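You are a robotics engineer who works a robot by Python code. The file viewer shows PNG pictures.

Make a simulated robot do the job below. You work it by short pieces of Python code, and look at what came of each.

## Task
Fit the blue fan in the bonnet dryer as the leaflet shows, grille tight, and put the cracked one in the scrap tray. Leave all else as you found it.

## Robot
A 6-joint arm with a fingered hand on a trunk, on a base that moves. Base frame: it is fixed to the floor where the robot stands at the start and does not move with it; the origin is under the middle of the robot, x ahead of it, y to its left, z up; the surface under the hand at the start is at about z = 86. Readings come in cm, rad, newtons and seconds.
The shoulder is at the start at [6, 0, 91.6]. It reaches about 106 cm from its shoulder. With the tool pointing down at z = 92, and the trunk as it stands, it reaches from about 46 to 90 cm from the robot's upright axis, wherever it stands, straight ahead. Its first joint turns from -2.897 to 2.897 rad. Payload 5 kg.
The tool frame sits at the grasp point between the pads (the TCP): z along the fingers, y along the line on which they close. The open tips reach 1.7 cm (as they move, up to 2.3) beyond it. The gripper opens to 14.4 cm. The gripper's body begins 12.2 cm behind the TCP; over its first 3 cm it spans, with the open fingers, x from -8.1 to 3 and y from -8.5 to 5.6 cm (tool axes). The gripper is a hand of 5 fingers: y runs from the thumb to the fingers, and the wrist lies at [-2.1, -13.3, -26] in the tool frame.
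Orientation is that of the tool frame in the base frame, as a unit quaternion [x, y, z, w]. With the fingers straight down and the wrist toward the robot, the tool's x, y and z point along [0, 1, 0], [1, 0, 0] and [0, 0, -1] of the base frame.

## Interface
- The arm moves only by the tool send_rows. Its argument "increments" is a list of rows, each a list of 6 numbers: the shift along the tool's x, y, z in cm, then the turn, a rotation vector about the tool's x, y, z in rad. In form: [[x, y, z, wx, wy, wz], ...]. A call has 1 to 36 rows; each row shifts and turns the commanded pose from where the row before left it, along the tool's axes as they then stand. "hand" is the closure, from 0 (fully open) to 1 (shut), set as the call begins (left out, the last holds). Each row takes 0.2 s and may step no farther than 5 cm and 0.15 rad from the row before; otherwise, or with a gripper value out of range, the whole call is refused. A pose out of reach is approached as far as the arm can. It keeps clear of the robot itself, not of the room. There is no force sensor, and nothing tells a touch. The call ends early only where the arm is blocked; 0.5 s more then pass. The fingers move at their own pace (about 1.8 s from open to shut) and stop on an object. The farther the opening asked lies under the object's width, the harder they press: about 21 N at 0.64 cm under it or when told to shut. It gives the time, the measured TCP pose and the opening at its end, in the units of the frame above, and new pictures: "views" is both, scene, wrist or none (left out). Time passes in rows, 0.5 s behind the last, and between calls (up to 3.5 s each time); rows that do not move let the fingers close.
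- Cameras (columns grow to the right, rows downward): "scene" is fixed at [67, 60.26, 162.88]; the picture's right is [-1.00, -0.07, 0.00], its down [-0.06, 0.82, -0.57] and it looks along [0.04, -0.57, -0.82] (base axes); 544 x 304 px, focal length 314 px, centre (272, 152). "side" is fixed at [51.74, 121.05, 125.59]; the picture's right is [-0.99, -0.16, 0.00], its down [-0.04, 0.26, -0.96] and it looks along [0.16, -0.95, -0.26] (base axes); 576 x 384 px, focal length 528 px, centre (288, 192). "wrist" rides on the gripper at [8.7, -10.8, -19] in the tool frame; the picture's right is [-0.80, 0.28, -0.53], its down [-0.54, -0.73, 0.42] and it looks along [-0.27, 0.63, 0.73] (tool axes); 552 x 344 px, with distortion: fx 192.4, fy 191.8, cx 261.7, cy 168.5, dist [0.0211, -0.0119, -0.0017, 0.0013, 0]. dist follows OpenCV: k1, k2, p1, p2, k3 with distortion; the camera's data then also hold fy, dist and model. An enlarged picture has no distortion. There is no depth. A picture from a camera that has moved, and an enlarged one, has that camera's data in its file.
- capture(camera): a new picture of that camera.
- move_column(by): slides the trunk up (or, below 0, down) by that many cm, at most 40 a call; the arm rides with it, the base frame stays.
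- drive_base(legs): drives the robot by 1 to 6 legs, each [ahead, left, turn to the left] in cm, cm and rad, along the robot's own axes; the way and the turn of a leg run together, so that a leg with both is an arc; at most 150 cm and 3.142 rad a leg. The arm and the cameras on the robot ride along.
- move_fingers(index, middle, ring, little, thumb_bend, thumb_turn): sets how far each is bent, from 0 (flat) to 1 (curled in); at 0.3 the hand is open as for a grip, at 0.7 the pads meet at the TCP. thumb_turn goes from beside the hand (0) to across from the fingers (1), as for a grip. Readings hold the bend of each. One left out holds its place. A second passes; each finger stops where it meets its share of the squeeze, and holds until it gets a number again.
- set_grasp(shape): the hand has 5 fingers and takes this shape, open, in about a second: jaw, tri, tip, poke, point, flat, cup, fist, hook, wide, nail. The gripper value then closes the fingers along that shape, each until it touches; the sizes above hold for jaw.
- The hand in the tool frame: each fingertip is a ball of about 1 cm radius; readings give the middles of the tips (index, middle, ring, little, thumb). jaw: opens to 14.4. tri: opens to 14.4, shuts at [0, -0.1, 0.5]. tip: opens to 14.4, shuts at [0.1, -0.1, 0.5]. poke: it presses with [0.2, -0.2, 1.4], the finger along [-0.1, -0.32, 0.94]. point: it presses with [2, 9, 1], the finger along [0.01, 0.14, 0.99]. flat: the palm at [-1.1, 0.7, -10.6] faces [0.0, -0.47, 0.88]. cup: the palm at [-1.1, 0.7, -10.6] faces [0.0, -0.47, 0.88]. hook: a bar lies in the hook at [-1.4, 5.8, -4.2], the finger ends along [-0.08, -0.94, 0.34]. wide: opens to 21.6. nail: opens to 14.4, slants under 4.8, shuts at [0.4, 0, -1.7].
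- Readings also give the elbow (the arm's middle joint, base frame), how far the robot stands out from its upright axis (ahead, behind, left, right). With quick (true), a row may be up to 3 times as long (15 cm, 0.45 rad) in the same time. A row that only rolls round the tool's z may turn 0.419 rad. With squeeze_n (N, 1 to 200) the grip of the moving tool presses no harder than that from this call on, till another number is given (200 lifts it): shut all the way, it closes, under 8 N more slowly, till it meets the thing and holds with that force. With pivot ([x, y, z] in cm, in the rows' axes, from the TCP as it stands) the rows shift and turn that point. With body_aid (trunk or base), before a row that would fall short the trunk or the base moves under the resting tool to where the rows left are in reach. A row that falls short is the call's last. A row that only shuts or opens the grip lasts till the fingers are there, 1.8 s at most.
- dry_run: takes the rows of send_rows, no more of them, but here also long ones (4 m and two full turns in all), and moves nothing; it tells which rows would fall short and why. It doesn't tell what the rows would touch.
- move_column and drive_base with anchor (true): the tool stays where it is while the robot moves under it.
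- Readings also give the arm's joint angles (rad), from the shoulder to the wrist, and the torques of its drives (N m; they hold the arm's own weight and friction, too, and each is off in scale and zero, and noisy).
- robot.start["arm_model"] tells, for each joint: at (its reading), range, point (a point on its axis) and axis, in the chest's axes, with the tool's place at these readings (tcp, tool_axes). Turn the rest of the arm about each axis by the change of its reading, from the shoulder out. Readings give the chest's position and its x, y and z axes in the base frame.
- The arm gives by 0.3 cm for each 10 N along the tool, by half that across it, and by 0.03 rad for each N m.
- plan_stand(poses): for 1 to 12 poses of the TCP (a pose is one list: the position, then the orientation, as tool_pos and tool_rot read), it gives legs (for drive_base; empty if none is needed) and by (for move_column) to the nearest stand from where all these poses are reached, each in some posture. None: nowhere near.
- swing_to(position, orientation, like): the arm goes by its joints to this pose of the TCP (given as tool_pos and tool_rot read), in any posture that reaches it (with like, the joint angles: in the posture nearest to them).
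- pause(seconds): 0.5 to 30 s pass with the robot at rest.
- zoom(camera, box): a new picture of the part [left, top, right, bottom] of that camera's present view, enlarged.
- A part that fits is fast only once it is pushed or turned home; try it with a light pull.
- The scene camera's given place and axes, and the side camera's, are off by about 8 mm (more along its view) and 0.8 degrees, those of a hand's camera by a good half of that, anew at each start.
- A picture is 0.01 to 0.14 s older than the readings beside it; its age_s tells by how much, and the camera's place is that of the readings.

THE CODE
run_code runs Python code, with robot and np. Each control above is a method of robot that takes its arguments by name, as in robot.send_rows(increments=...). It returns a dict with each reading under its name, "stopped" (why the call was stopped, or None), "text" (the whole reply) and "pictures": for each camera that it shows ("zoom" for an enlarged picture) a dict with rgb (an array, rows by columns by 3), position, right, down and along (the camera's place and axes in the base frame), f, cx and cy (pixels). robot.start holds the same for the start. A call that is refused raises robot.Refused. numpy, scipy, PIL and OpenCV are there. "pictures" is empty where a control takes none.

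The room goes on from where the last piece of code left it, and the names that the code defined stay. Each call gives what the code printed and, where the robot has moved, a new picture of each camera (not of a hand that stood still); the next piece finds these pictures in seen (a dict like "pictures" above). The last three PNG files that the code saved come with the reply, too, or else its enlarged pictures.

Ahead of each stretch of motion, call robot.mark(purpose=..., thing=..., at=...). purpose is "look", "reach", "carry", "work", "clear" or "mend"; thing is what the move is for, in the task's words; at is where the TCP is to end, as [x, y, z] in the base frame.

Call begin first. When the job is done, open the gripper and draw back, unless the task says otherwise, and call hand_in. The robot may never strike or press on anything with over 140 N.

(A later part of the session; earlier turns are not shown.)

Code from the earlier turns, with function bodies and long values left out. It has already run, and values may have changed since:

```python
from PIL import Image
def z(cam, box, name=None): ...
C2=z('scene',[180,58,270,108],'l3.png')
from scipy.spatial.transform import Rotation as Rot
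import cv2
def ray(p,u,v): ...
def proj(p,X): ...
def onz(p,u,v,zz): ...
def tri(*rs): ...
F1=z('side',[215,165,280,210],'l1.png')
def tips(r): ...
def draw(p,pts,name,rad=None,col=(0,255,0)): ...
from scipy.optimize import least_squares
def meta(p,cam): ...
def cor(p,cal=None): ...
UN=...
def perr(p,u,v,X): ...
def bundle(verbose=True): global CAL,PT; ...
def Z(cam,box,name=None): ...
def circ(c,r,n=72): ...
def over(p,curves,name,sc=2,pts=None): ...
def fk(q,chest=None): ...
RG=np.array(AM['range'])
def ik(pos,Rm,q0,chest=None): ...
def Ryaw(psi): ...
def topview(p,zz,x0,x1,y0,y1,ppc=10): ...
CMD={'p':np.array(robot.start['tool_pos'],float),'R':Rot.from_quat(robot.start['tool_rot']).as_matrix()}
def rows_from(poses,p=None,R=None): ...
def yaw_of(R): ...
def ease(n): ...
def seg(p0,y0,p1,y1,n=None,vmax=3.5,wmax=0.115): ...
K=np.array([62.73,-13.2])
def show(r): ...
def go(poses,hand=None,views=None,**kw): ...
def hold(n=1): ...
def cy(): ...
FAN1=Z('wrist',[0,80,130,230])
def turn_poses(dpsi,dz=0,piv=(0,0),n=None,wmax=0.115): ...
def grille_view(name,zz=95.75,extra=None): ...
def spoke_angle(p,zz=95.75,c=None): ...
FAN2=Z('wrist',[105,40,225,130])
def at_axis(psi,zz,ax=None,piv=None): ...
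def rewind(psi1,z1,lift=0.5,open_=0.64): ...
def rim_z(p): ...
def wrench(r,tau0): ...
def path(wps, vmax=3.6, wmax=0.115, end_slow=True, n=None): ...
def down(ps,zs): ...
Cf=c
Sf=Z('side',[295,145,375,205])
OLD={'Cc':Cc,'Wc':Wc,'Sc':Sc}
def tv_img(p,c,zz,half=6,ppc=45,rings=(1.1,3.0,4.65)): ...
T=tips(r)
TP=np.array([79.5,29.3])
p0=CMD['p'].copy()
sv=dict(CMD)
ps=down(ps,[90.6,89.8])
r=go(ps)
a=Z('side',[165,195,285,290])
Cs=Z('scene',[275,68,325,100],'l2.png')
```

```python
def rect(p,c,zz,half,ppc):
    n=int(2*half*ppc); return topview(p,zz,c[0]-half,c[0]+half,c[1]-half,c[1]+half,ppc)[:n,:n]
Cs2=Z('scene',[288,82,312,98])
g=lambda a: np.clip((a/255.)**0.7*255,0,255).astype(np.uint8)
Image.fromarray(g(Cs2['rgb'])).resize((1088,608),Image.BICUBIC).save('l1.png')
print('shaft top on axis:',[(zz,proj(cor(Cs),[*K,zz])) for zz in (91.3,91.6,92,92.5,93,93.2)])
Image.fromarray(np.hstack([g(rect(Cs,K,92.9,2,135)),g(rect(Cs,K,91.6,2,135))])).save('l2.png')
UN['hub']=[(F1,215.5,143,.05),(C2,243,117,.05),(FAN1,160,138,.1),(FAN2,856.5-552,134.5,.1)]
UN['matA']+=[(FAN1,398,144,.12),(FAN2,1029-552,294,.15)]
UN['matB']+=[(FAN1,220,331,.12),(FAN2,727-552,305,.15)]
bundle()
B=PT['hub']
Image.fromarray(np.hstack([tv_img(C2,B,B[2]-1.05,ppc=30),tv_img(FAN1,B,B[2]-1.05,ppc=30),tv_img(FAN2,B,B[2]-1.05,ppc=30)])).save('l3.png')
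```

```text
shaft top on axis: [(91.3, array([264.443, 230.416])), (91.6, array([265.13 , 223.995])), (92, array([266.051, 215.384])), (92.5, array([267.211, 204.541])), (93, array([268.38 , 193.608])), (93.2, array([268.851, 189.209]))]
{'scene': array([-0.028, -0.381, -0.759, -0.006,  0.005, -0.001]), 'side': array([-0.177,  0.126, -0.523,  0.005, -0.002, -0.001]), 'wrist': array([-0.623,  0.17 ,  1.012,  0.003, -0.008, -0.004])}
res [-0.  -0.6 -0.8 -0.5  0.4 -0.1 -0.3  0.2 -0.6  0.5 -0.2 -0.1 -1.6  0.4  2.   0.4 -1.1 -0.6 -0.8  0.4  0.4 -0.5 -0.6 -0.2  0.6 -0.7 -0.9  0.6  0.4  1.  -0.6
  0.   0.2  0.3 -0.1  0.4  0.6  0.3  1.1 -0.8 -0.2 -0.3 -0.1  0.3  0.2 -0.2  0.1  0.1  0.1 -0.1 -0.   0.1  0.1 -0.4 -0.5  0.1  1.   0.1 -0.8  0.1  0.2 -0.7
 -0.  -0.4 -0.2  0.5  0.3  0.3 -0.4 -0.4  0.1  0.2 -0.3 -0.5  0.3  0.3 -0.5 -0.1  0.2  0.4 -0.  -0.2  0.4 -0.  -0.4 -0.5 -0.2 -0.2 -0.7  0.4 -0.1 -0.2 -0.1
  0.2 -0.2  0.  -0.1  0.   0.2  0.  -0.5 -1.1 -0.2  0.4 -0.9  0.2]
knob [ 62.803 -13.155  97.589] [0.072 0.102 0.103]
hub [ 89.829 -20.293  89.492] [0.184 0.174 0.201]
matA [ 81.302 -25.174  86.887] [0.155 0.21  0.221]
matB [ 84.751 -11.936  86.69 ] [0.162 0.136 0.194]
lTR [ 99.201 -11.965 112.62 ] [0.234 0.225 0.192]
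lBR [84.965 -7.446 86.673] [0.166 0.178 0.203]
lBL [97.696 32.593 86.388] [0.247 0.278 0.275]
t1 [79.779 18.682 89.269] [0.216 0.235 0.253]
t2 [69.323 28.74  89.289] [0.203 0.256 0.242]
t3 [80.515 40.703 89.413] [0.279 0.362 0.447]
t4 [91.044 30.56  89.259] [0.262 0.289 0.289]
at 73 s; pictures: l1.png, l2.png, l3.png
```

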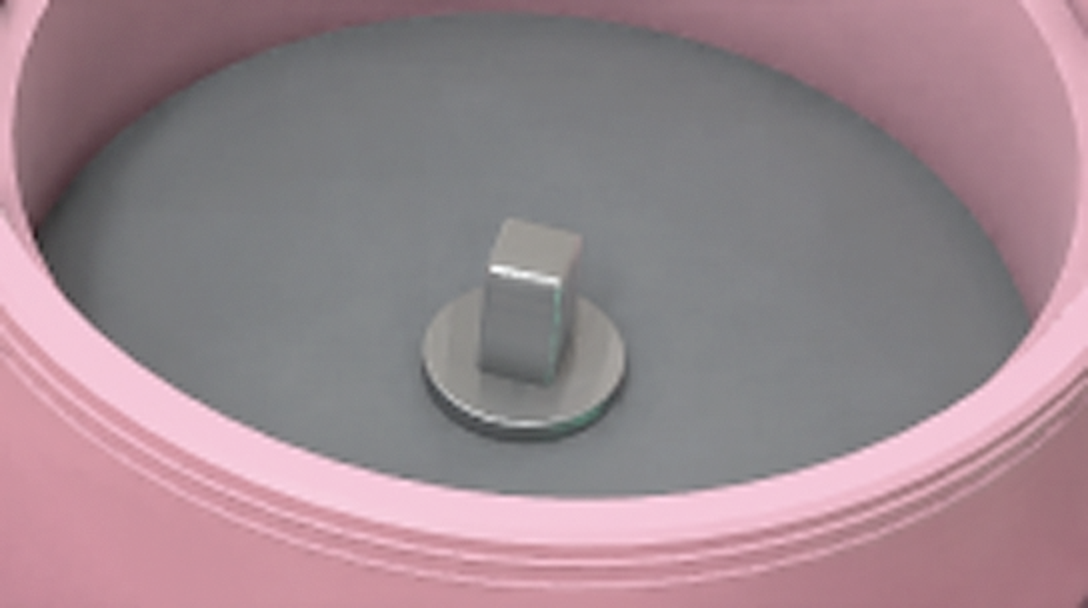

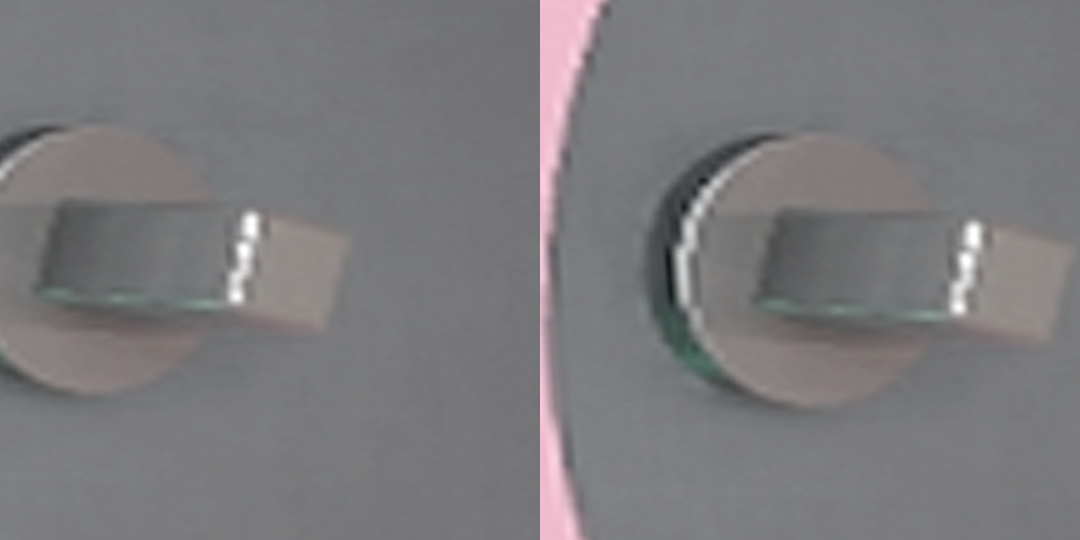

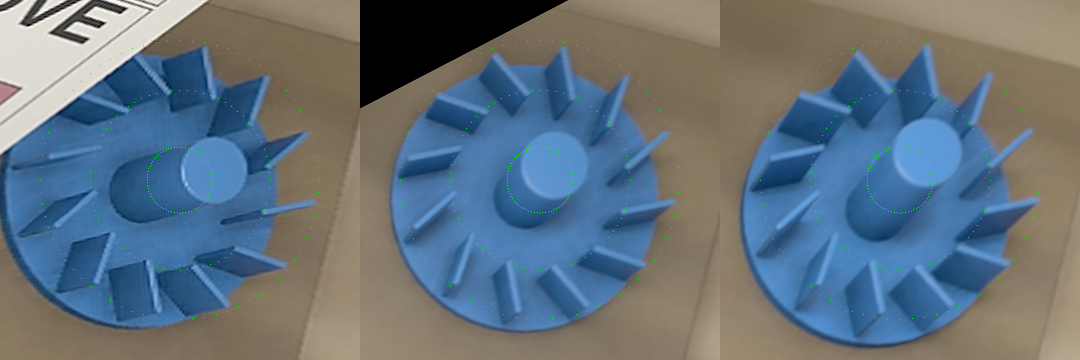

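```python
qs=[0.3,0.6,0,0.9,0,1.0,-0.5]
for h in (0,6,10,14,18,22):
    ch=[0.15,0,91.53+h]; out=[]
    for yw in (-20,-10,0):
        q,e=ik(np.array([89.8,-20.3,89.4]),Ryaw(np.radians(yw)),qs,ch); out.append((yw,round(q[3],2),round(e,2)))
    q2,e2=ik(np.array([89.8,-20.3,95]),Ryaw(np.radians(-10)),qs,ch)
    print(h,out,'hover',round(q2[3],2),round(e2,2))
for h in (10,14):
    ch=[0.15,0,91.53+h]
    for sg in(1,-1):
        q=[0.3,0.0,0,1.7,0,0.9,-0.7]
        for d in range(0,136,15):
            q,e=ik(np.array([*K,97.8]),Ryaw(sg*np.radians(d)),q,ch)
            if d%30==0 or d>70: print(h,sg*d,q,round(e,2),'OUT' if ((q<RG[:,0]-1e-6)|(q>RG[:,1]+1e-6)).any() else '')
print(robot.plan_stand(poses=[[89.8,-20.3,89.4,*Rot.from_matrix(Ryaw(np.radians(-10))).as_quat()],[89.8,-20.3,95,*Rot.from_matrix(Ryaw(np.radians(-10))).as_quat()],[62.7,-13.2,94.4,*Rot.from_matrix(Ryaw(np.radians(-10))).as_quat()]])['text'])
```

```text
0 [(-20, np.float64(0.4), np.float64(0.0)), (-10, np.float64(0.21), np.float64(0.01)), (0, np.float64(0.21), np.float64(0.58))] hover 0.21 1.38
6 [(-20, np.float64(0.66), np.float64(0.0)), (-10, np.float64(0.62), np.float64(0.0)), (0, np.float64(0.5), np.float64(0.0))] hover 0.32 0.0
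10 [(-20, np.float64(0.75), np.float64(0.0)), (-10, np.float64(0.72), np.float64(0.0)), (0, np.float64(0.62), np.float64(0.0))] hover 0.57 0.0
14 [(-20, np.float64(0.81), np.float64(0.0)), (-10, np.float64(0.78), np.float64(0.0)), (0, np.float64(0.7), np.float64(0.0))] hover 0.68 0.0
18 [(-20, np.float64(0.85), np.float64(0.0)), (-10, np.float64(0.82), np.float64(0.0)), (0, np.float64(0.74), np.float64(0.0))] hover 0.76 0.0
22 [(-20, np.float64(0.87), np.float64(0.0)), (-10, np.float64(0.84), np.float64(0.0)), (0, np.float64(0.76), np.float64(0.0))] hover 0.81 0.0
10 0 [ 0.34   0.08   0.     1.9    0.203  0.67  -0.767] 0.0 
10 30 [ 0.44   0.216  0.     1.732  0.389  1.065 -1.598] 0.0 
10 60 [ 0.462  0.407  0.     1.472  0.225  1.535 -2.161] 0.0 
10 75 [ 0.449  0.509  0.     1.321  0.084  1.778 -2.427] 0.0 
10 90 [ 0.424  0.611  0.     1.164 -0.094  2.028 -2.709] 0.0 
10 105 [ 0.39   0.709  0.     1.006 -0.321  2.294 -3.031] 0.0 OUT
10 120 [ 0.349  0.8    0.     0.857 -0.628  2.597 -3.433] 0.0 OUT
10 135 [ 0.303  0.867  0.     0.742 -1.243  3.142 -4.147] 0.11 OUT
10 0 [ 0.34   0.08   0.     1.9    0.203  0.67  -0.767] 0.0 
10 -30 [ 0.188  0.049  0.     1.935 -0.546  0.664  0.421] 0.0 
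10 -60 [ 0.056  0.141  0.     1.827 -0.978  1.067  1.065] 0.0 
10 -75 [ 0.017  0.22   0.     1.727 -1.069  1.305  1.224] 0.0 
10 -90 [-0.003  0.312  0.     1.605 -1.129  1.546  1.333] 0.0 
10 -105 [-0.004  0.411  0.     1.466 -1.179  1.787  1.408] 0.0 
10 -120 [ 0.009  0.513  0.     1.315 -1.233  2.032  1.456] 0.0 
10 -135 [ 0.035  0.615  0.     1.158 -1.303  2.287  1.479] 0.0 
14 0 [ 0.34   0.12   0.     1.955  0.296  0.567 -0.815] 0.0 
14 30 [ 0.44   0.252  0.     1.787  0.463  0.981 -1.649] 0.0 
14 60 [ 0.462  0.436  0.     1.529  0.276  1.449 -2.186] 0.0 
14 75 [ 0.449  0.534  0.     1.382  0.131  1.685 -2.437] 0.0 
14 90 [ 0.424  0.631  0.     1.23  -0.042  1.923 -2.701] 0.0 
14 105 [ 0.39   0.724  0.     1.081 -0.249  2.167 -2.995] 0.0 
14 120 [ 0.349  0.806  0.     0.943 -0.504  2.419 -3.336] 0.0 OUT
14 135 [ 0.303  0.872  0.     0.831 -0.825  2.687 -3.746] 0.0 OUT
14 0 [ 0.34   0.12   0.     1.955  0.296  0.567 -0.815] 0.0 
14 -30 [ 0.188  0.09   0.     1.991 -0.585  0.559  0.526] 0.0 
14 -60 [ 0.056  0.179  0.     1.882 -1.003  0.982  1.172] 0.0 
14 -75 [ 0.017  0.256  0.     1.783 -1.073  1.221  1.322] 0.0 
14 -90 [-0.003  0.345  0.     1.661 -1.113  1.458  1.425] 0.0 
14 -105 [-0.004  0.44   0.     1.523 -1.143  1.692  1.501] 0.0 
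14 -120 [ 0.009  0.538  0.     1.376 -1.175  1.925  1.557] 0.0 
14 -135 [ 0.035  0.635  0.     1.224 -1.215  2.16   1.598] 0.0 
legs: [[15.0, 0.0, 0.0]]
by: 10.0
at 73 s; pictures: scene, wrist, side
```

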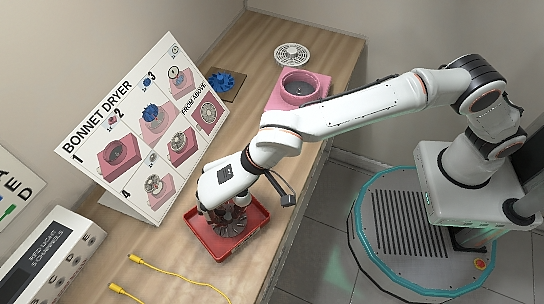

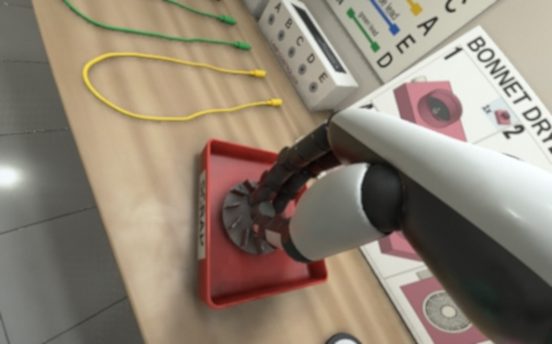

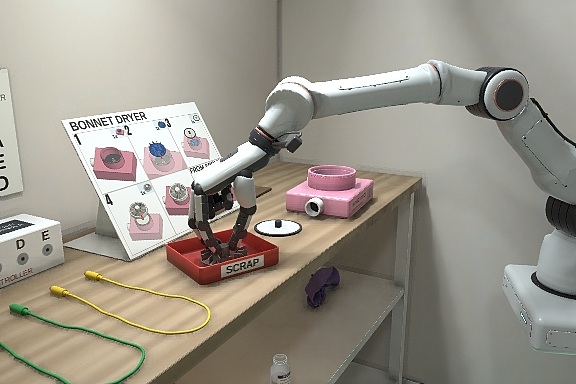

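```python
r=go([(CMD['p']+[0,0,-0.35],CMD['R'])])
robot.mark(purpose='clear',thing='cracked fan',at=[79.5,29.3,101.6])
r=go([(CMD['p']+[0,0,0.0],CMD['R']),(CMD['p']+[0,0,0.2],CMD['R'])],hand=0.84)
r=robot.move_column(by=12); CMD['p']=CMD['p']+[0,0,12]; show(r)
YF=-10
ps=path([[76.5,8,101,6],[78.5,-12,99,-6],[86,-19.5,95.5,YF],[89.78,-20.3,92.5,YF]])
print(len(ps),robot.dry_run(increments=rows_from(ps+[(np.array([89.78,-20.3,89.3]),ps[-1][1])]))['text'][:400])
a=Z('scene',[175,170,285,270],'l1.png')
```

```text
t 74.3 stop None pos [79.46, 29.38, 89.63] yaw 18.0 err [-0.04  0.08  0.18] rot err [-0.003  0.002 -0.   ] w 1.2
  tips [[1.24, 1.43, 0.63], [-1.28, 1.36, 0.57], [-3.67, -0.56, -9.32], [-5.21, -0.77, -9.99], [0.02, -1.69, 0.37]] bend [0.67, 0.68, 1.0, 1.0, 0.66, 1.0]
  q [-0.361, 0.642, 0.0, 1.066, -0.283, 0.918, -0.178] tau [0.22, -41.5, 0.27, -21.79, 0.14, -2.9, 0.24] chest [0.23, 0.03, 91.53]
t 76.0 stop None pos [79.51, 29.4, 89.75] yaw 18.0 err [0.01 0.1  0.1 ] rot err [-0.003  0.002 -0.   ] w 2.3
  tips [[1.25, 2.2, 0.6], [-1.21, 2.21, 0.62], [-3.58, -0.92, -8.32], [-5.21, -1.08, -9.14], [0.11, -2.19, 0.4]] bend [0.63, 0.64, 0.97, 0.98, 0.63, 1.0]
  q [-0.36, 0.642, 0.0, 1.061, -0.284, 0.923, -0.18] tau [-0.02, -40.66, 0.19, -22.33, 0.07, -2.97, 0.26] chest [0.22, 0.04, 91.53]
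t 78.0 stop None pos [79.4, 29.3, 101.57] yaw 18.0 err [-0.1   0.   -0.08] rot err [-0.003  0.002 -0.   ] w 2.3
  tips [[1.25, 2.2, 0.6], [-1.21, 2.21, 0.62], [-3.55, -0.97, -7.74], [-5.19, -1.2, -8.8], [0.11, -2.19, 0.4]] bend [0.63, 0.64, 0.95, 0.96, 0.63, 1.0]
  q [-0.36, 0.642, 0.0, 1.065, -0.283, 0.922, -0.18] tau [0.05, -41.41, 0.39, -22.24, 0.08, -2.85, 0.22] chest [0.23, 0.18, 103.45]
18 every row is in reach
fingertips at the last pose, as now bent (base frame): [[92.2, -19.5, 88.8], [91.7, -21.8, 88.8], [88.2, -23.6, 97.2], [87.7, -25.2, 98.2], [87.6, -19.9, 89.0]]
at 78 s; pictures: scene, wrist, side, l1.png
```

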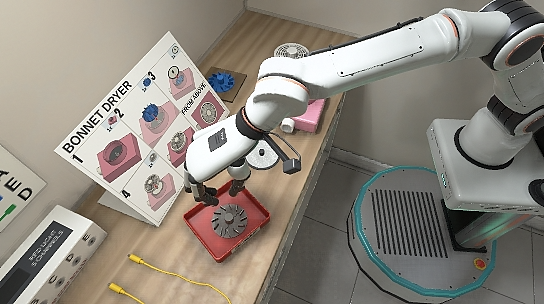

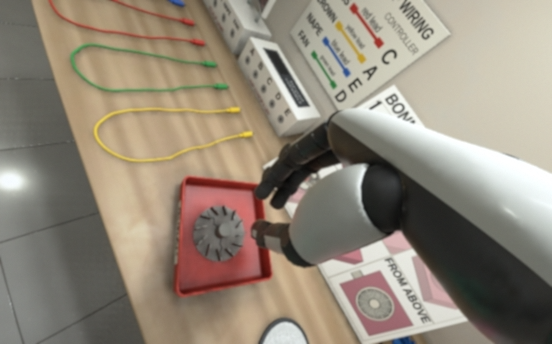

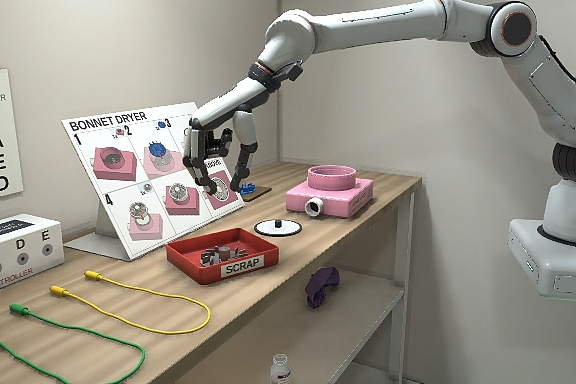

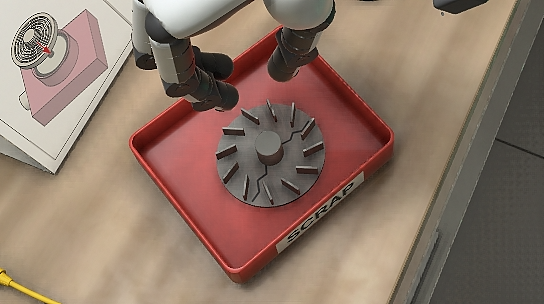

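```python
robot.mark(purpose='reach',thing='blue fan',at=[89.78,-20.3,89.4])
r=go(ps)
T=tips(r); print(T)
a=Z('side',[205,145,280,210]); b=Z('scene',[185,45,265,105]); c=Z('wrist',[195,160,315,275])
Bc=[circ([*B[:2],89.3],1.1),circ([*B[:2],86.95],4.65)]
over(a,Bc,'l1.png',pts=T); over(b,Bc,'l2.png',pts=T); over(c,Bc,'l3.png',pts=T)
```

```text
t 82.7 stop None pos [89.95, -20.37, 92.48] yaw -10.0 err [ 0.17 -0.07 -0.02] rot err [ 0.003 -0.     0.   ] w 2.3
  tips [[1.25, 2.2, 0.6], [-1.21, 2.21, 0.62], [-3.55, -0.97, -7.74], [-5.19, -1.2, -8.8], [0.11, -2.19, 0.4]] bend [0.63, 0.64, 0.95, 0.96, 0.63, 1.0]
  q [0.279, 0.995, 0.0, 0.693, -0.157, 0.946, -0.4] tau [0.23, -47.61, 0.37, -21.65, 0.35, -2.9, 0.29] chest [0.18, -0.03, 103.51]
[[ 92.333 -19.518  91.883]
 [ 91.917 -21.943  91.856]
 [ 88.378 -23.72  100.21 ]
 [ 87.867 -25.298 101.266]
 [ 87.812 -19.881  92.081]]
at 83 s; pictures: scene, wrist, side, l1.png, l2.png, l3.png
```

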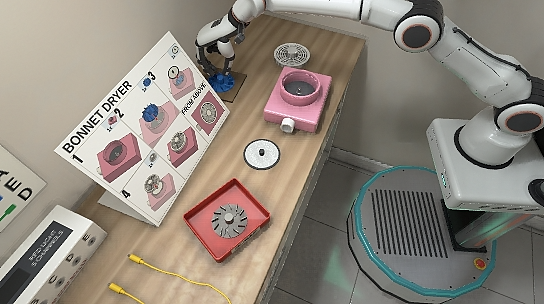

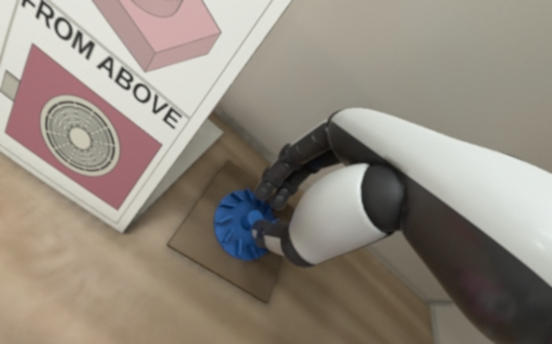

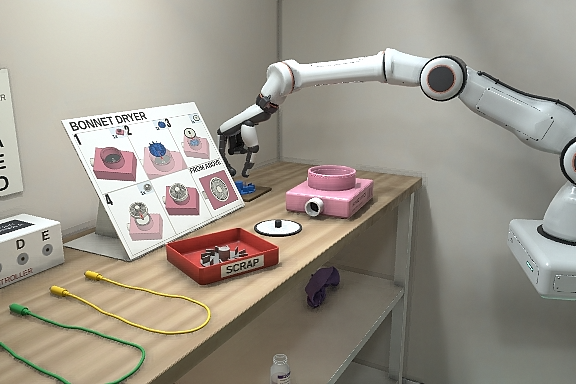

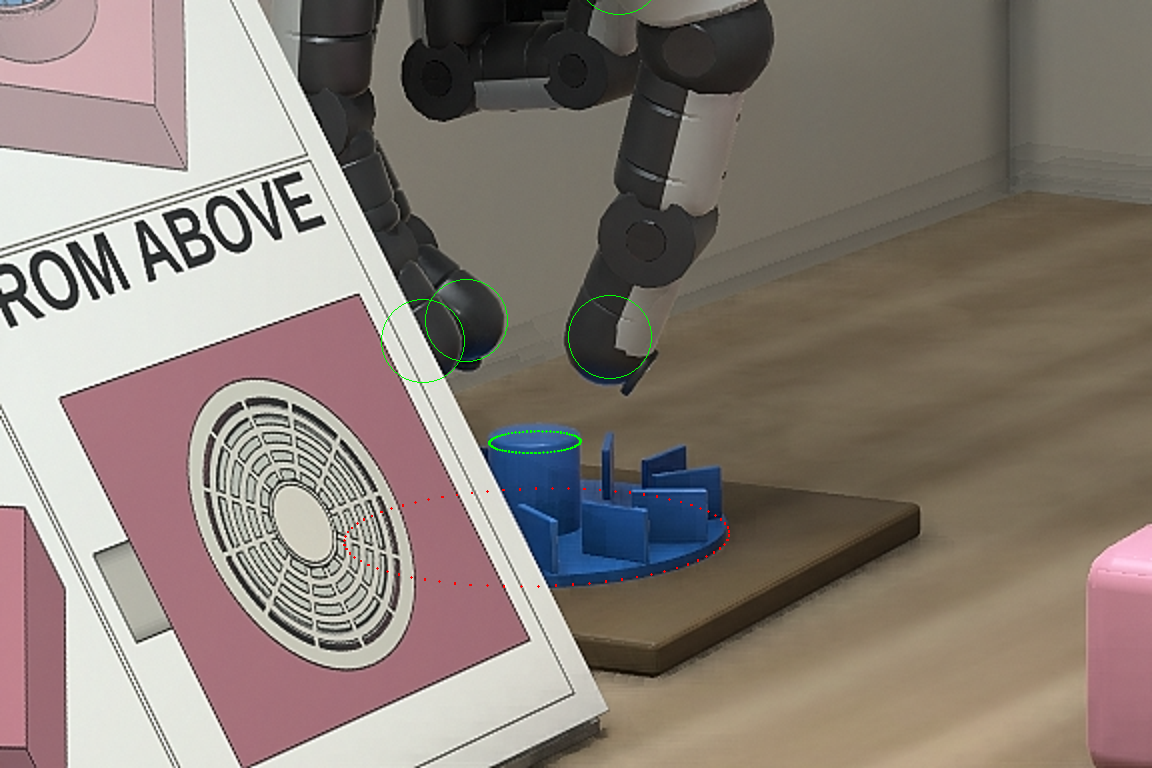

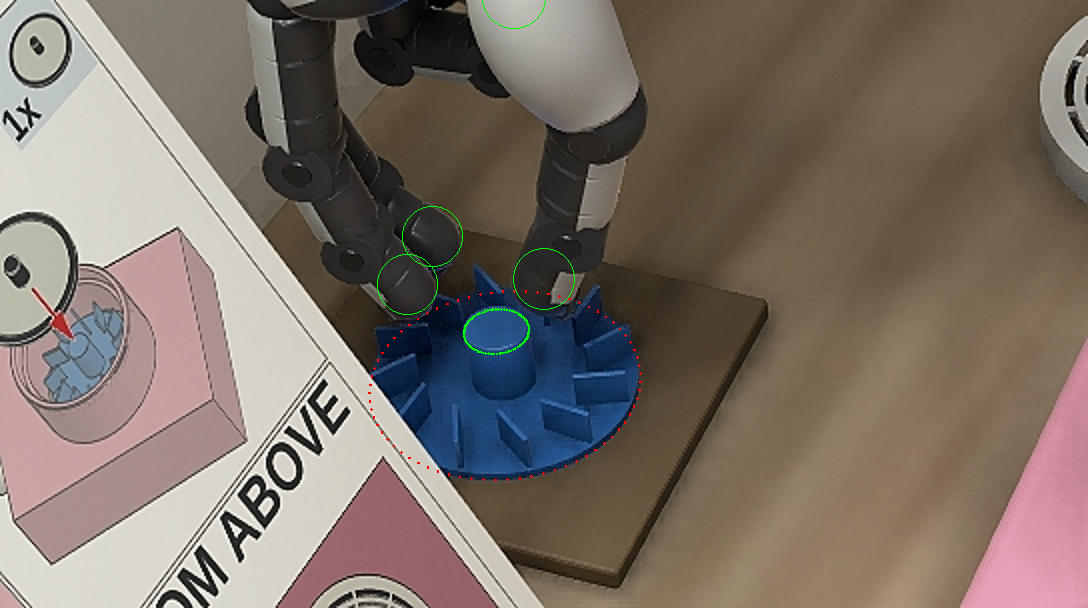

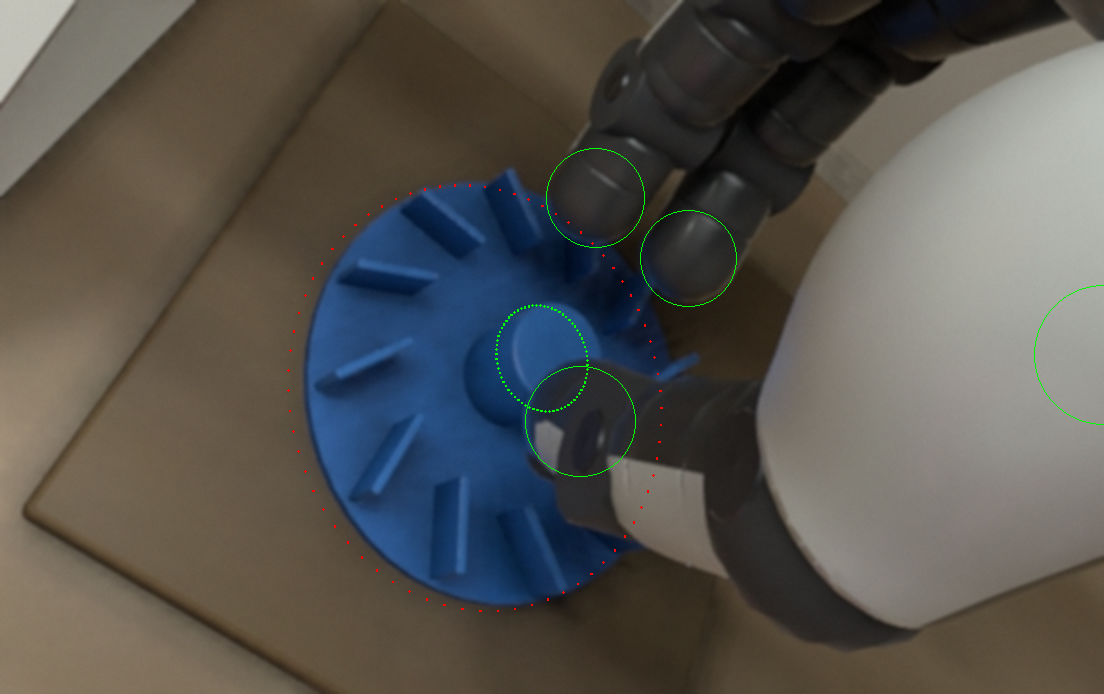

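```python
YF=-13; RF=Ryaw(np.radians(YF))
r=go([(np.array([89.67,-20.36,zz]),Ryaw(np.radians(y))) for zz,y in ((91.7,-11.5),(90.8,-13),(90.2,-13),(89.8,-13),(89.55,-13))],hand=0.865)
r=go(hold(2),hand=1.0,squeeze_n=14)
T=tips(r); print(T)
a=Z('side',[205,155,280,210]); b=Z('scene',[195,55,255,100]); c=Z('wrist',[205,160,315,275])
Bc=[circ([*B[:2],89.4],1.1),circ([*B[:2],87.05],4.6)]
over(a,Bc,'l1.png',pts=T); over(b,Bc,'l2.png',pts=T); over(c,Bc,'l3.png',pts=T)
WB0=c
```

```text
t 83.9 stop None pos [89.74, -20.26, 89.8] yaw -13.0 err [0.07 0.1  0.25] rot err [0.    0.003 0.   ] w 1.86
  tips [[1.19, 1.95, 0.57], [-1.26, 1.88, 0.64], [-3.56, -1.0, -7.86], [-5.1, -1.28, -8.79], [0.0, -1.92, 0.47]] bend [0.64, 0.65, 0.95, 0.96, 0.65, 1.0]
  q [0.269, 0.988, 0.0, 0.77, -0.188, 0.864, -0.286] tau [-0.38, -44.79, 0.3, -19.89, 0.18, -2.45, 0.28] chest [0.15, -0.03, 103.52]
t 85.0 stop None pos [89.84, -20.16, 89.69] yaw -13.0 err [0.17 0.2  0.14] rot err [0.    0.003 0.   ] w 1.23
  tips [[1.2, 1.22, 0.62], [-1.27, 1.45, 0.56], [-3.47, -1.02, -8.27], [-5.08, -1.14, -9.19], [-0.03, -1.84, 0.33]] bend [0.68, 0.67, 0.97, 0.99, 0.65, 1.0]
  q [0.269, 0.988, 0.0, 0.77, -0.188, 0.86, -0.286] tau [0.36, -45.6, 0.55, -20.28, 0.2, -2.79, 0.24] chest [0.15, -0.03, 103.51]
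[[ 91.297 -19.265  89.066]
 [ 90.966 -21.723  89.126]
 [ 88.09  -23.315  97.964]
 [ 87.614 -24.857  98.885]
 [ 88.039 -19.776  89.365]]
at 85 s; pictures: scene, wrist, side, l1.png, l2.png, l3.png
```

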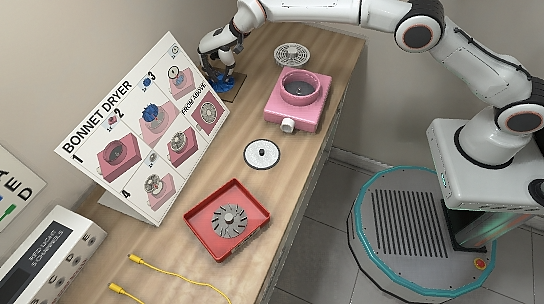

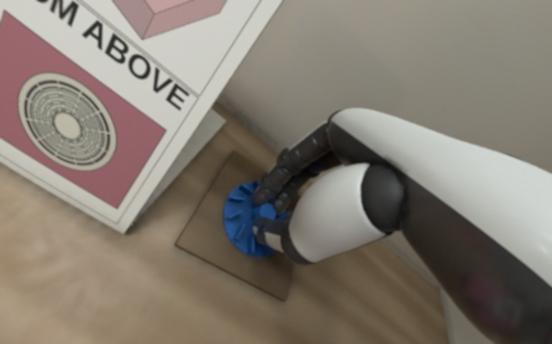

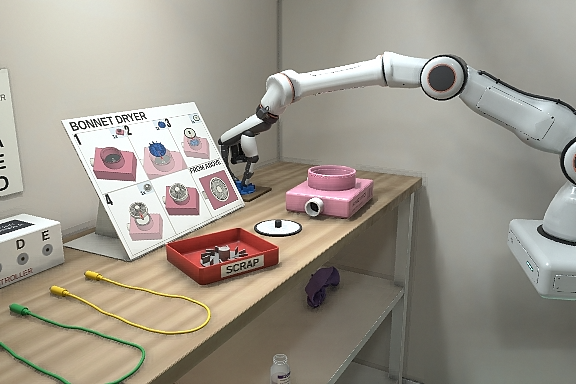

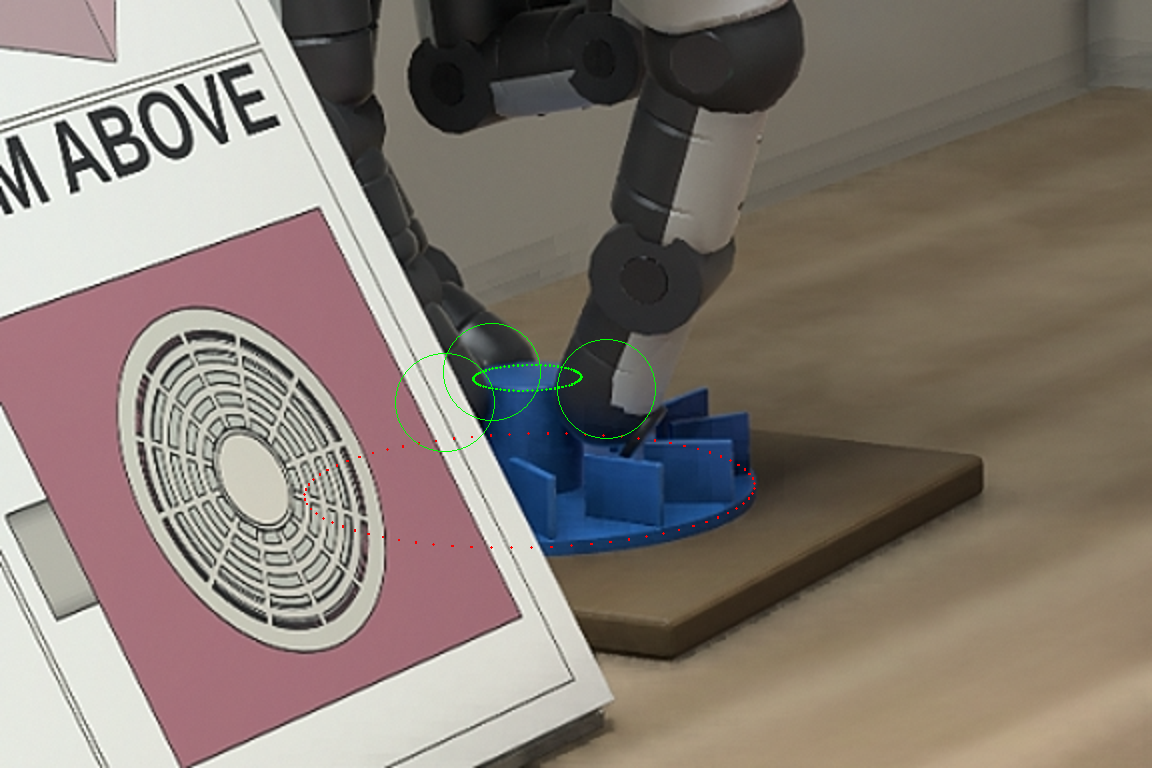

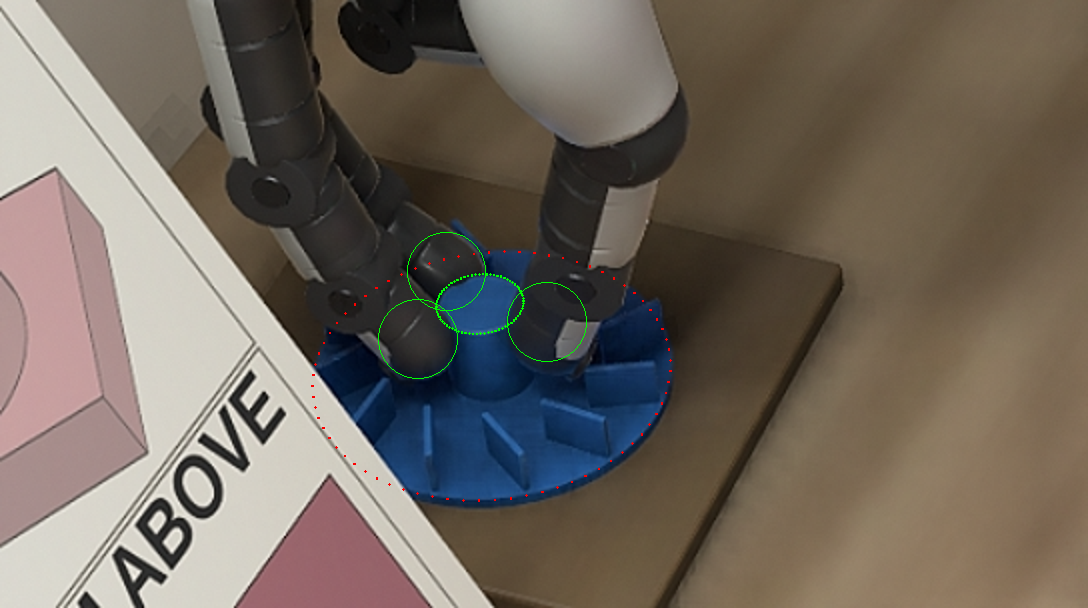

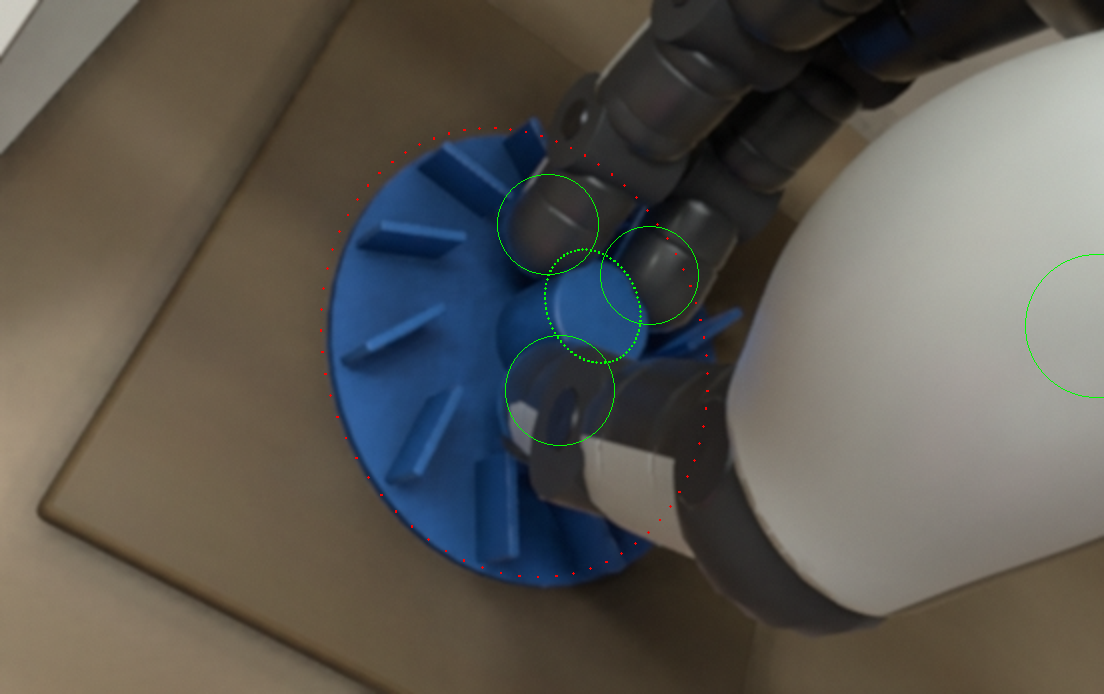

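```python
robot.mark(purpose='carry',thing='blue fan',at=[62.7,-13.2,94.4])
p0=CMD['p'].copy()
ps=[(p0+[0,0,dz],CMD['R']) for dz in (0.4,1.2)]
sv=dict(CMD); CMD['p']=ps[-1][0]
ps+=path([[88.8,-20.3,94,YF],[80,-18.5,99.5,YF],[68,-14.5,100.6,YF],[62.72,-13.22,99.4,YF]],vmax=3.0)
CMD.update(sv)
print(len(ps),robot.dry_run(increments=rows_from(ps))['text'][:100])
r=go(ps)
T=tips(r)
Sa=Z('side',[297,140,367,190]); Ca=Z('scene',[270,58,332,104]); Wa=Z('wrist',[205,160,315,275])
Bc=[circ([*K,99.25],1.1),circ([*K,96.9],4.6),circ([*K,96.65],4.6),circ([*K,95.35],6.2)]
over(Sa,Bc,'l1.png',pts=T); over(Ca,Bc,'l2.png',pts=T); over(Wa,Bc,'l3.png',pts=T)
```

```text
15 every row is in reach
fingertips at the last pose, as now bent (base frame): [[64.2, -12.3, 98.9], [
t 89.2 stop None pos [62.62, -13.23, 99.52] yaw -13.0 err [-0.1  -0.01  0.12] rot err [0.    0.003 0.   ] w 1.22
  tips [[1.2, 1.22, 0.62], [-1.2, 1.49, 0.58], [-3.44, -0.54, -9.38], [-5.32, -0.74, -9.98], [-0.03, -1.84, 0.33]] bend [0.69, 0.67, 1.0, 1.0, 0.65, 1.0]
  q [0.278, 0.054, 0.0, 1.934, -0.089, 0.593, -0.248] tau [0.43, -24.99, 0.26, -21.05, 0.29, -3.1, 0.24] chest [-0.05, -0.11, 103.54]
at 89 s; pictures: scene, wrist, side, l1.png, l2.png, l3.png
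```

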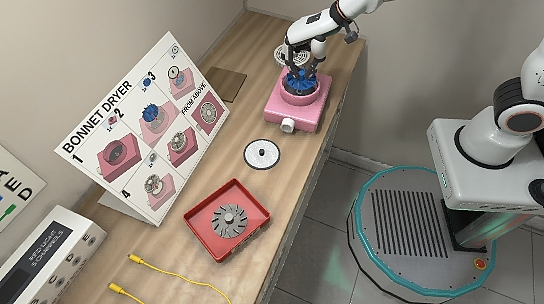

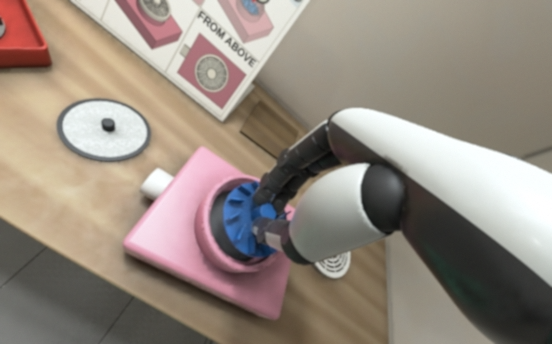

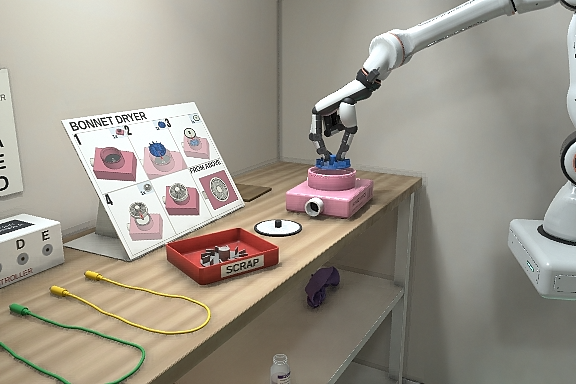

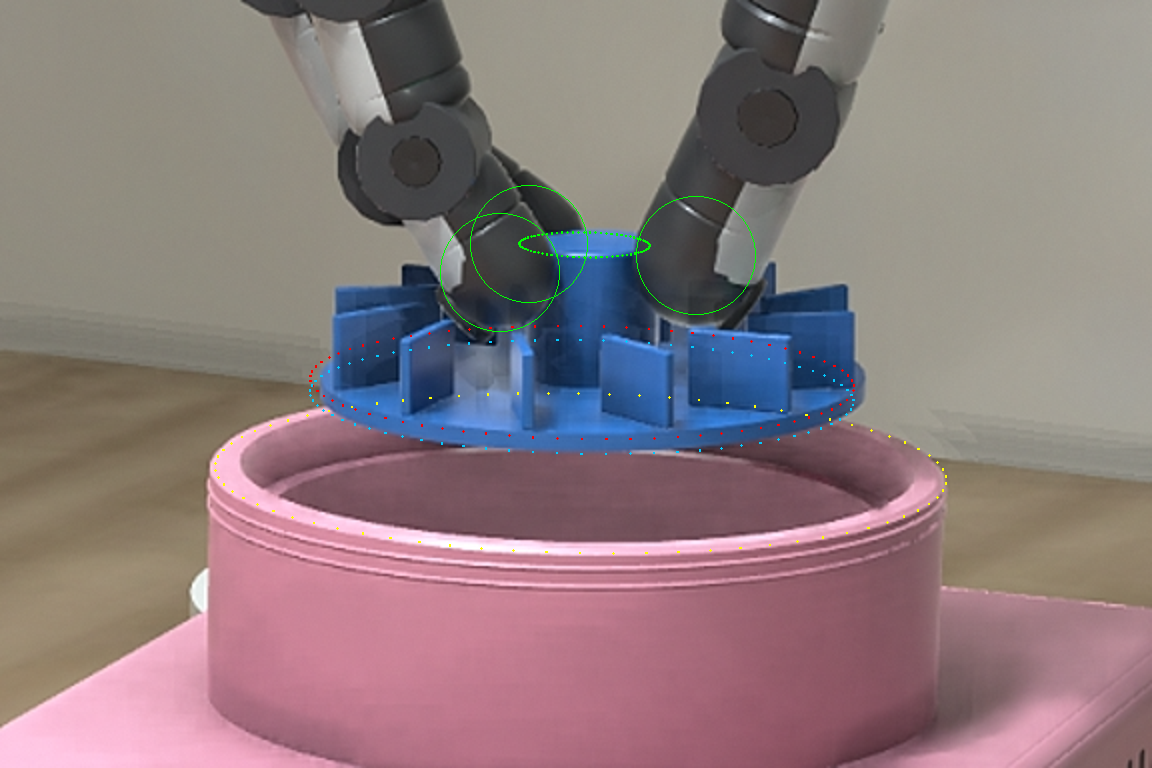

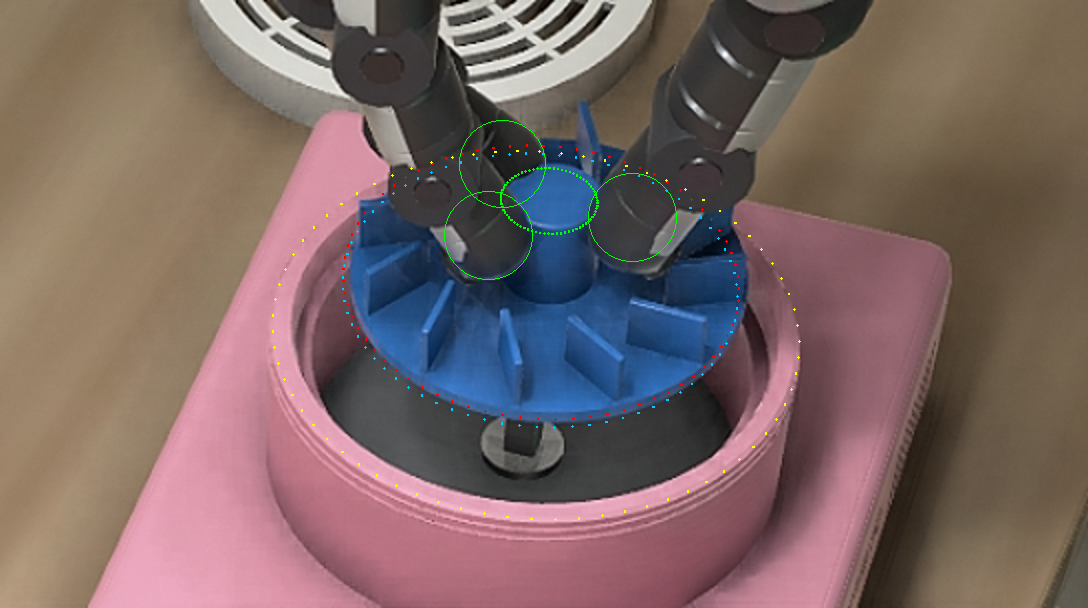

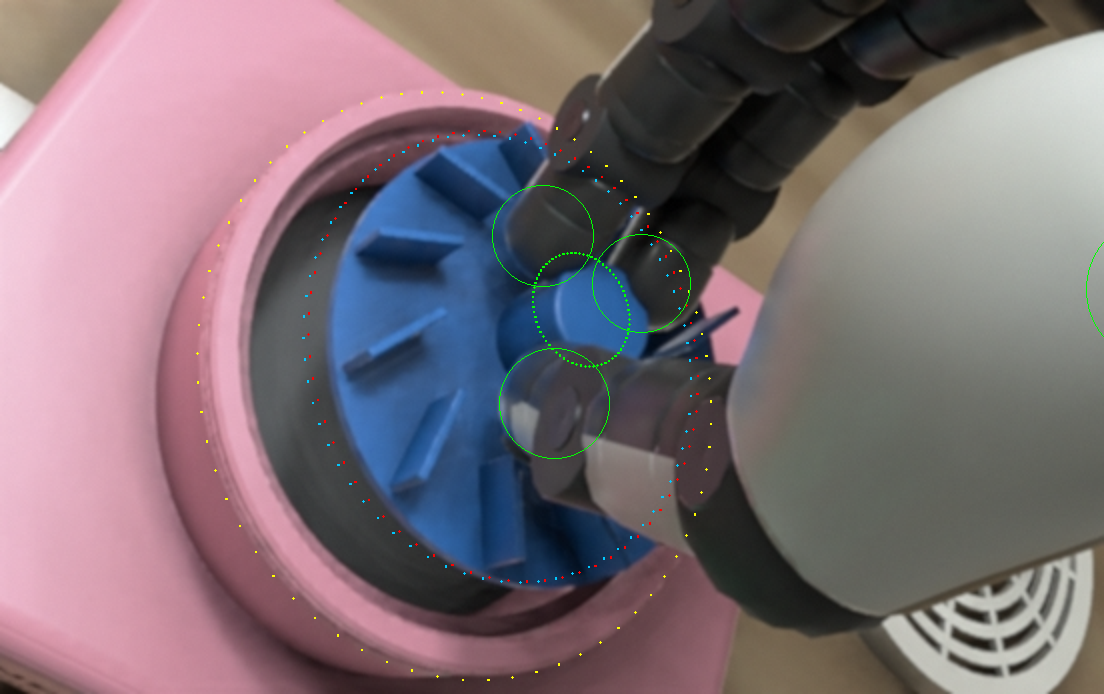

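```python
def fanpts(x,kind,ks):
    c=x[:3]; R=Rot.from_rotvec([x[3],x[4],0]).as_matrix(); 
    r_,a_=(x[6],0) if kind=='o' else (x[7],x[8])
    a=x[5]+a_+np.radians(30)*np.asarray(ks)
    return c+(R@np.stack([r_*np.cos(a),r_*np.sin(a),0*a])).T
def fit_fan(obs,x0,fix=None):
    x0=np.array(x0,float)
    def res(x):
        out=[]
        for p,kind,uvs,w in obs:
            q=cor(p); P=fanpts(x,kind,range(12)); uv=proj(q,P); s=((P[0]-q['position'])@q['along'])/q['f']
            for u in uvs:
                d=uv-np.array(u); out.append(d[np.argmin((d**2).sum(1))]*s*w)
        if fix is not None: out.append((x[6:]-fix)*3); 
        return np.concatenate(out)
    s=least_squares(res,x0,loss='soft_l1',f_scale=0.05); return s.x,np.sqrt(np.mean(s.fun**2))
h2=lambda L:[((u+.5)/2-.5,(v+.5)/2-.5) for u,v in L]
obs=[(Sa,'o',h2([(336,317),(404,339),(528,350),(670,350),(789,336),(852,312),(847,286),(404,266),(337,288)]),1),
(Sa,'i',h2([(451,321),(607,336),(692,331)]),1),
(Ca,'o',h2([(368,272),(425,334),(519,365),(621,358),(705,317),(746,256),(583,103),(361,202)]),1),
(Ca,'i',h2([(419,245),(452,283),(504,310),(570,317),(633,299)]),1)]
xf,e=fit_fan(obs,[62.6,-13.2,98.1,0,0,np.radians(-12),4.6,2.9,np.radians(15)])
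print('blue',xf[:3],'tilt',np.degrees(xf[3:5]),'ang',np.degrees(xf[5]),xf[6:8],np.degrees(xf[8]),e)
xo,e=fit_fan([(OLD['Cc'],'o',[(200,126),(240,110),(287,110),(330,124),(358,154),(363,188),(178,155)],1),(OLD['Cc'],'i',[(234,135),(263,127),(294,131),(318,148),(330,168),(326,190),(215,153),(209,175)],1)],[62.75,-13.2,93.15,0,0,np.radians(-12),*xf[6:]],fix=xf[6:])
print('old',xo[:3],'tilt',np.degrees(xo[3:5]),'ang',np.degrees(xo[5]),e)
def edge_fit(views,c0,r0,angs,sign,chan=None,free_r=True,span=0.25):
    # fit a level circle to the strongest radial edge
    x=np.array([*c0,r0],float); pts=[]
    for p,aa in zip(views,angs):
        q=cor(p); img=p['rgb'].astype(np.float32); img=cv2.GaussianBlur(img,(0,0),0.8)
        for a in np.radians(aa):
            P=np.array([x[0]+x[3]*np.cos(a),x[1]+x[3]*np.sin(a),x[2]]); t=np.array([-np.sin(a),np.cos(a),0])
            uv=proj(q,P); tt=proj(q,P+.01*t)-uv; nn=np.array([tt[1],-tt[0]]); nn/=np.linalg.norm(nn)
            s=q['f']/((P-q['position'])@q['along']); ds=np.arange(-span*s,span*s,.2)
            L=(uv+ds[:,None]*nn).astype(np.float32); v=cv2.remap(img,L[None,:,0],L[None,:,1],cv2.INTER_CUBIC)[0]
            gm=np.linalg.norm(np.gradient(v,axis=0),axis=1); pts.append((q,L[np.argmax(gm)],s))
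    def res(y):
        C=circ(y[:3],y[3],720); out=[]; cache={}
        for q,u,s in pts:
            k=id(q)
            if k not in cache: cache[k]=proj(q,C)
            U=cache[k]; i=np.argmin(((U[:-1]-u)**2).sum(1)); t=U[i+1]-U[i]; t/=np.linalg.norm(t); d=u-U[i]
            out.append((d[0]*t[1]-d[1]*t[0])/s)
        return np.array(out)
    s=least_squares(res,x,loss='cauchy',f_scale=.02); return s.x,np.median(abs(s.fun))
print('neck',edge_fit([Sf,Cf],[*K,95.35],6.2,[np.r_[185:250:4,310:375:4],np.r_[190:350:4]],1))
print('felt',edge_fit([Sf,Cf],[*K,95.03],4.95,[np.r_[170:255:4,305:385:4],np.r_[0:360:4]],1))
print('collar',onz(cor(Cs),265.5,222.5,91.62),'shaft top',onz(cor(Cs),268.5,191.5,93.03))
over(Ca,[fanpts(xf,'o',range(12)),fanpts(xf,'i',range(12))],'l1.png')
```

```text
blue [ 62.595 -13.363  98.257] tilt [0.18  1.255] ang -8.751969990617159 [4.484 2.928] 18.431644642660686 0.034541373192370044
old [ 62.783 -12.968  93.408] tilt [0.086 0.045] ang -10.082255440338157 0.03502108883566184
neck (array([ 62.788, -13.09 ,  95.463,   6.14 ]), np.float64(0.01307994809969304))
felt (array([ 62.786, -13.101,  95.086,   4.92 ]), np.float64(0.008136019663143824))
collar [ 62.764 -13.235  91.62 ] shaft top [ 62.771 -13.255  93.03 ]
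at 89 s; pictures: l1.png
```

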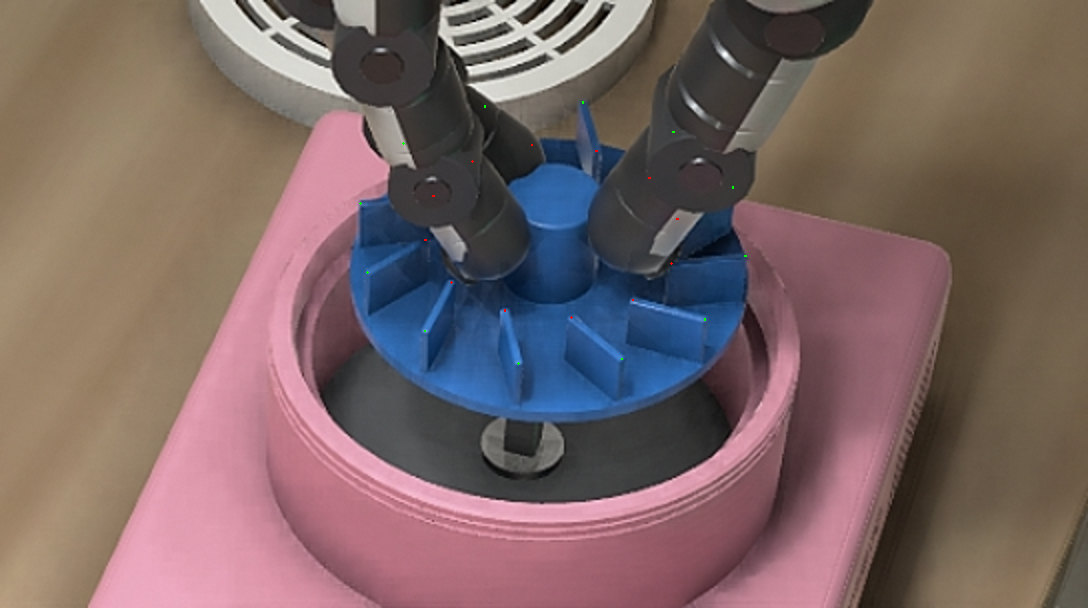

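```python
N=np.array([62.785,-13.10]); FIX=xf[6:].copy()
Rc=Rot.from_rotvec([0,0,np.radians(-1.4)]).as_matrix()@Rot.from_rotvec([-xf[3],-xf[4],0]).as_matrix()
p0=CMD['p'].copy(); R0c=CMD['R'].copy()
pt=np.array([*N,xf[2]])+Rc@(p0-xf[:3]); RI=Rc@R0c
print(pt)
half=Rot.from_rotvec(Rot.from_matrix(Rc).as_rotvec()*.6).as_matrix()@R0c
r=go([(p0+.6*(pt-p0)+[0,0,-.5],half)]+[(pt+[0,0,-dz],RI) for dz in (1.4,2.4,3.0,3.3)])
Sa=Z('side',[297,145,367,195]); Ca=Z('scene',[272,66,330,108]); Wa=Z('wrist',[205,160,315,275])
xp=xf.copy(); xp[:3]=[*N,xf[2]-3.3]; xp[3:5]=0; xp[5]=np.radians(-10.1)
M=lambda x:[fanpts(x,'o',range(12)),fanpts(x,'i',range(12)),circ([*N,95.46],6.14),circ([x[0],x[1],x[2]+1.05],1.1)]
over(Sa,M(xp),'l1.png'); over(Ca,M(xp),'l2.png'); over(Wa,M(xp),'l3.png')
TAU=r['joint torques']
```

```text
[ 62.888 -12.956  99.402]
t 90.5 stop None pos [62.96, -12.97, 96.17] yaw -14.5 err [ 0.072 -0.014  0.068] rot err [-0.002  0.003 -0.002] w 1.22
  tips [[1.2, 1.22, 0.62], [-1.2, 1.49, 0.58], [-3.44, -0.54, -9.38], [-5.32, -0.74, -9.98], [-0.03, -1.84, 0.33]] bend [0.69, 0.67, 1.0, 1.0, 0.65, 1.0]
  q [0.262, 0.079, 0.0, 1.998, -0.106, 0.463, -0.134] tau [0.07, -25.93, 0.34, -20.63, 0.21, -3.23, 0.31] chest [-0.05, -0.1, 103.54]
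at 91 s; pictures: scene, wrist, side, l1.png, l2.png, l3.png
```

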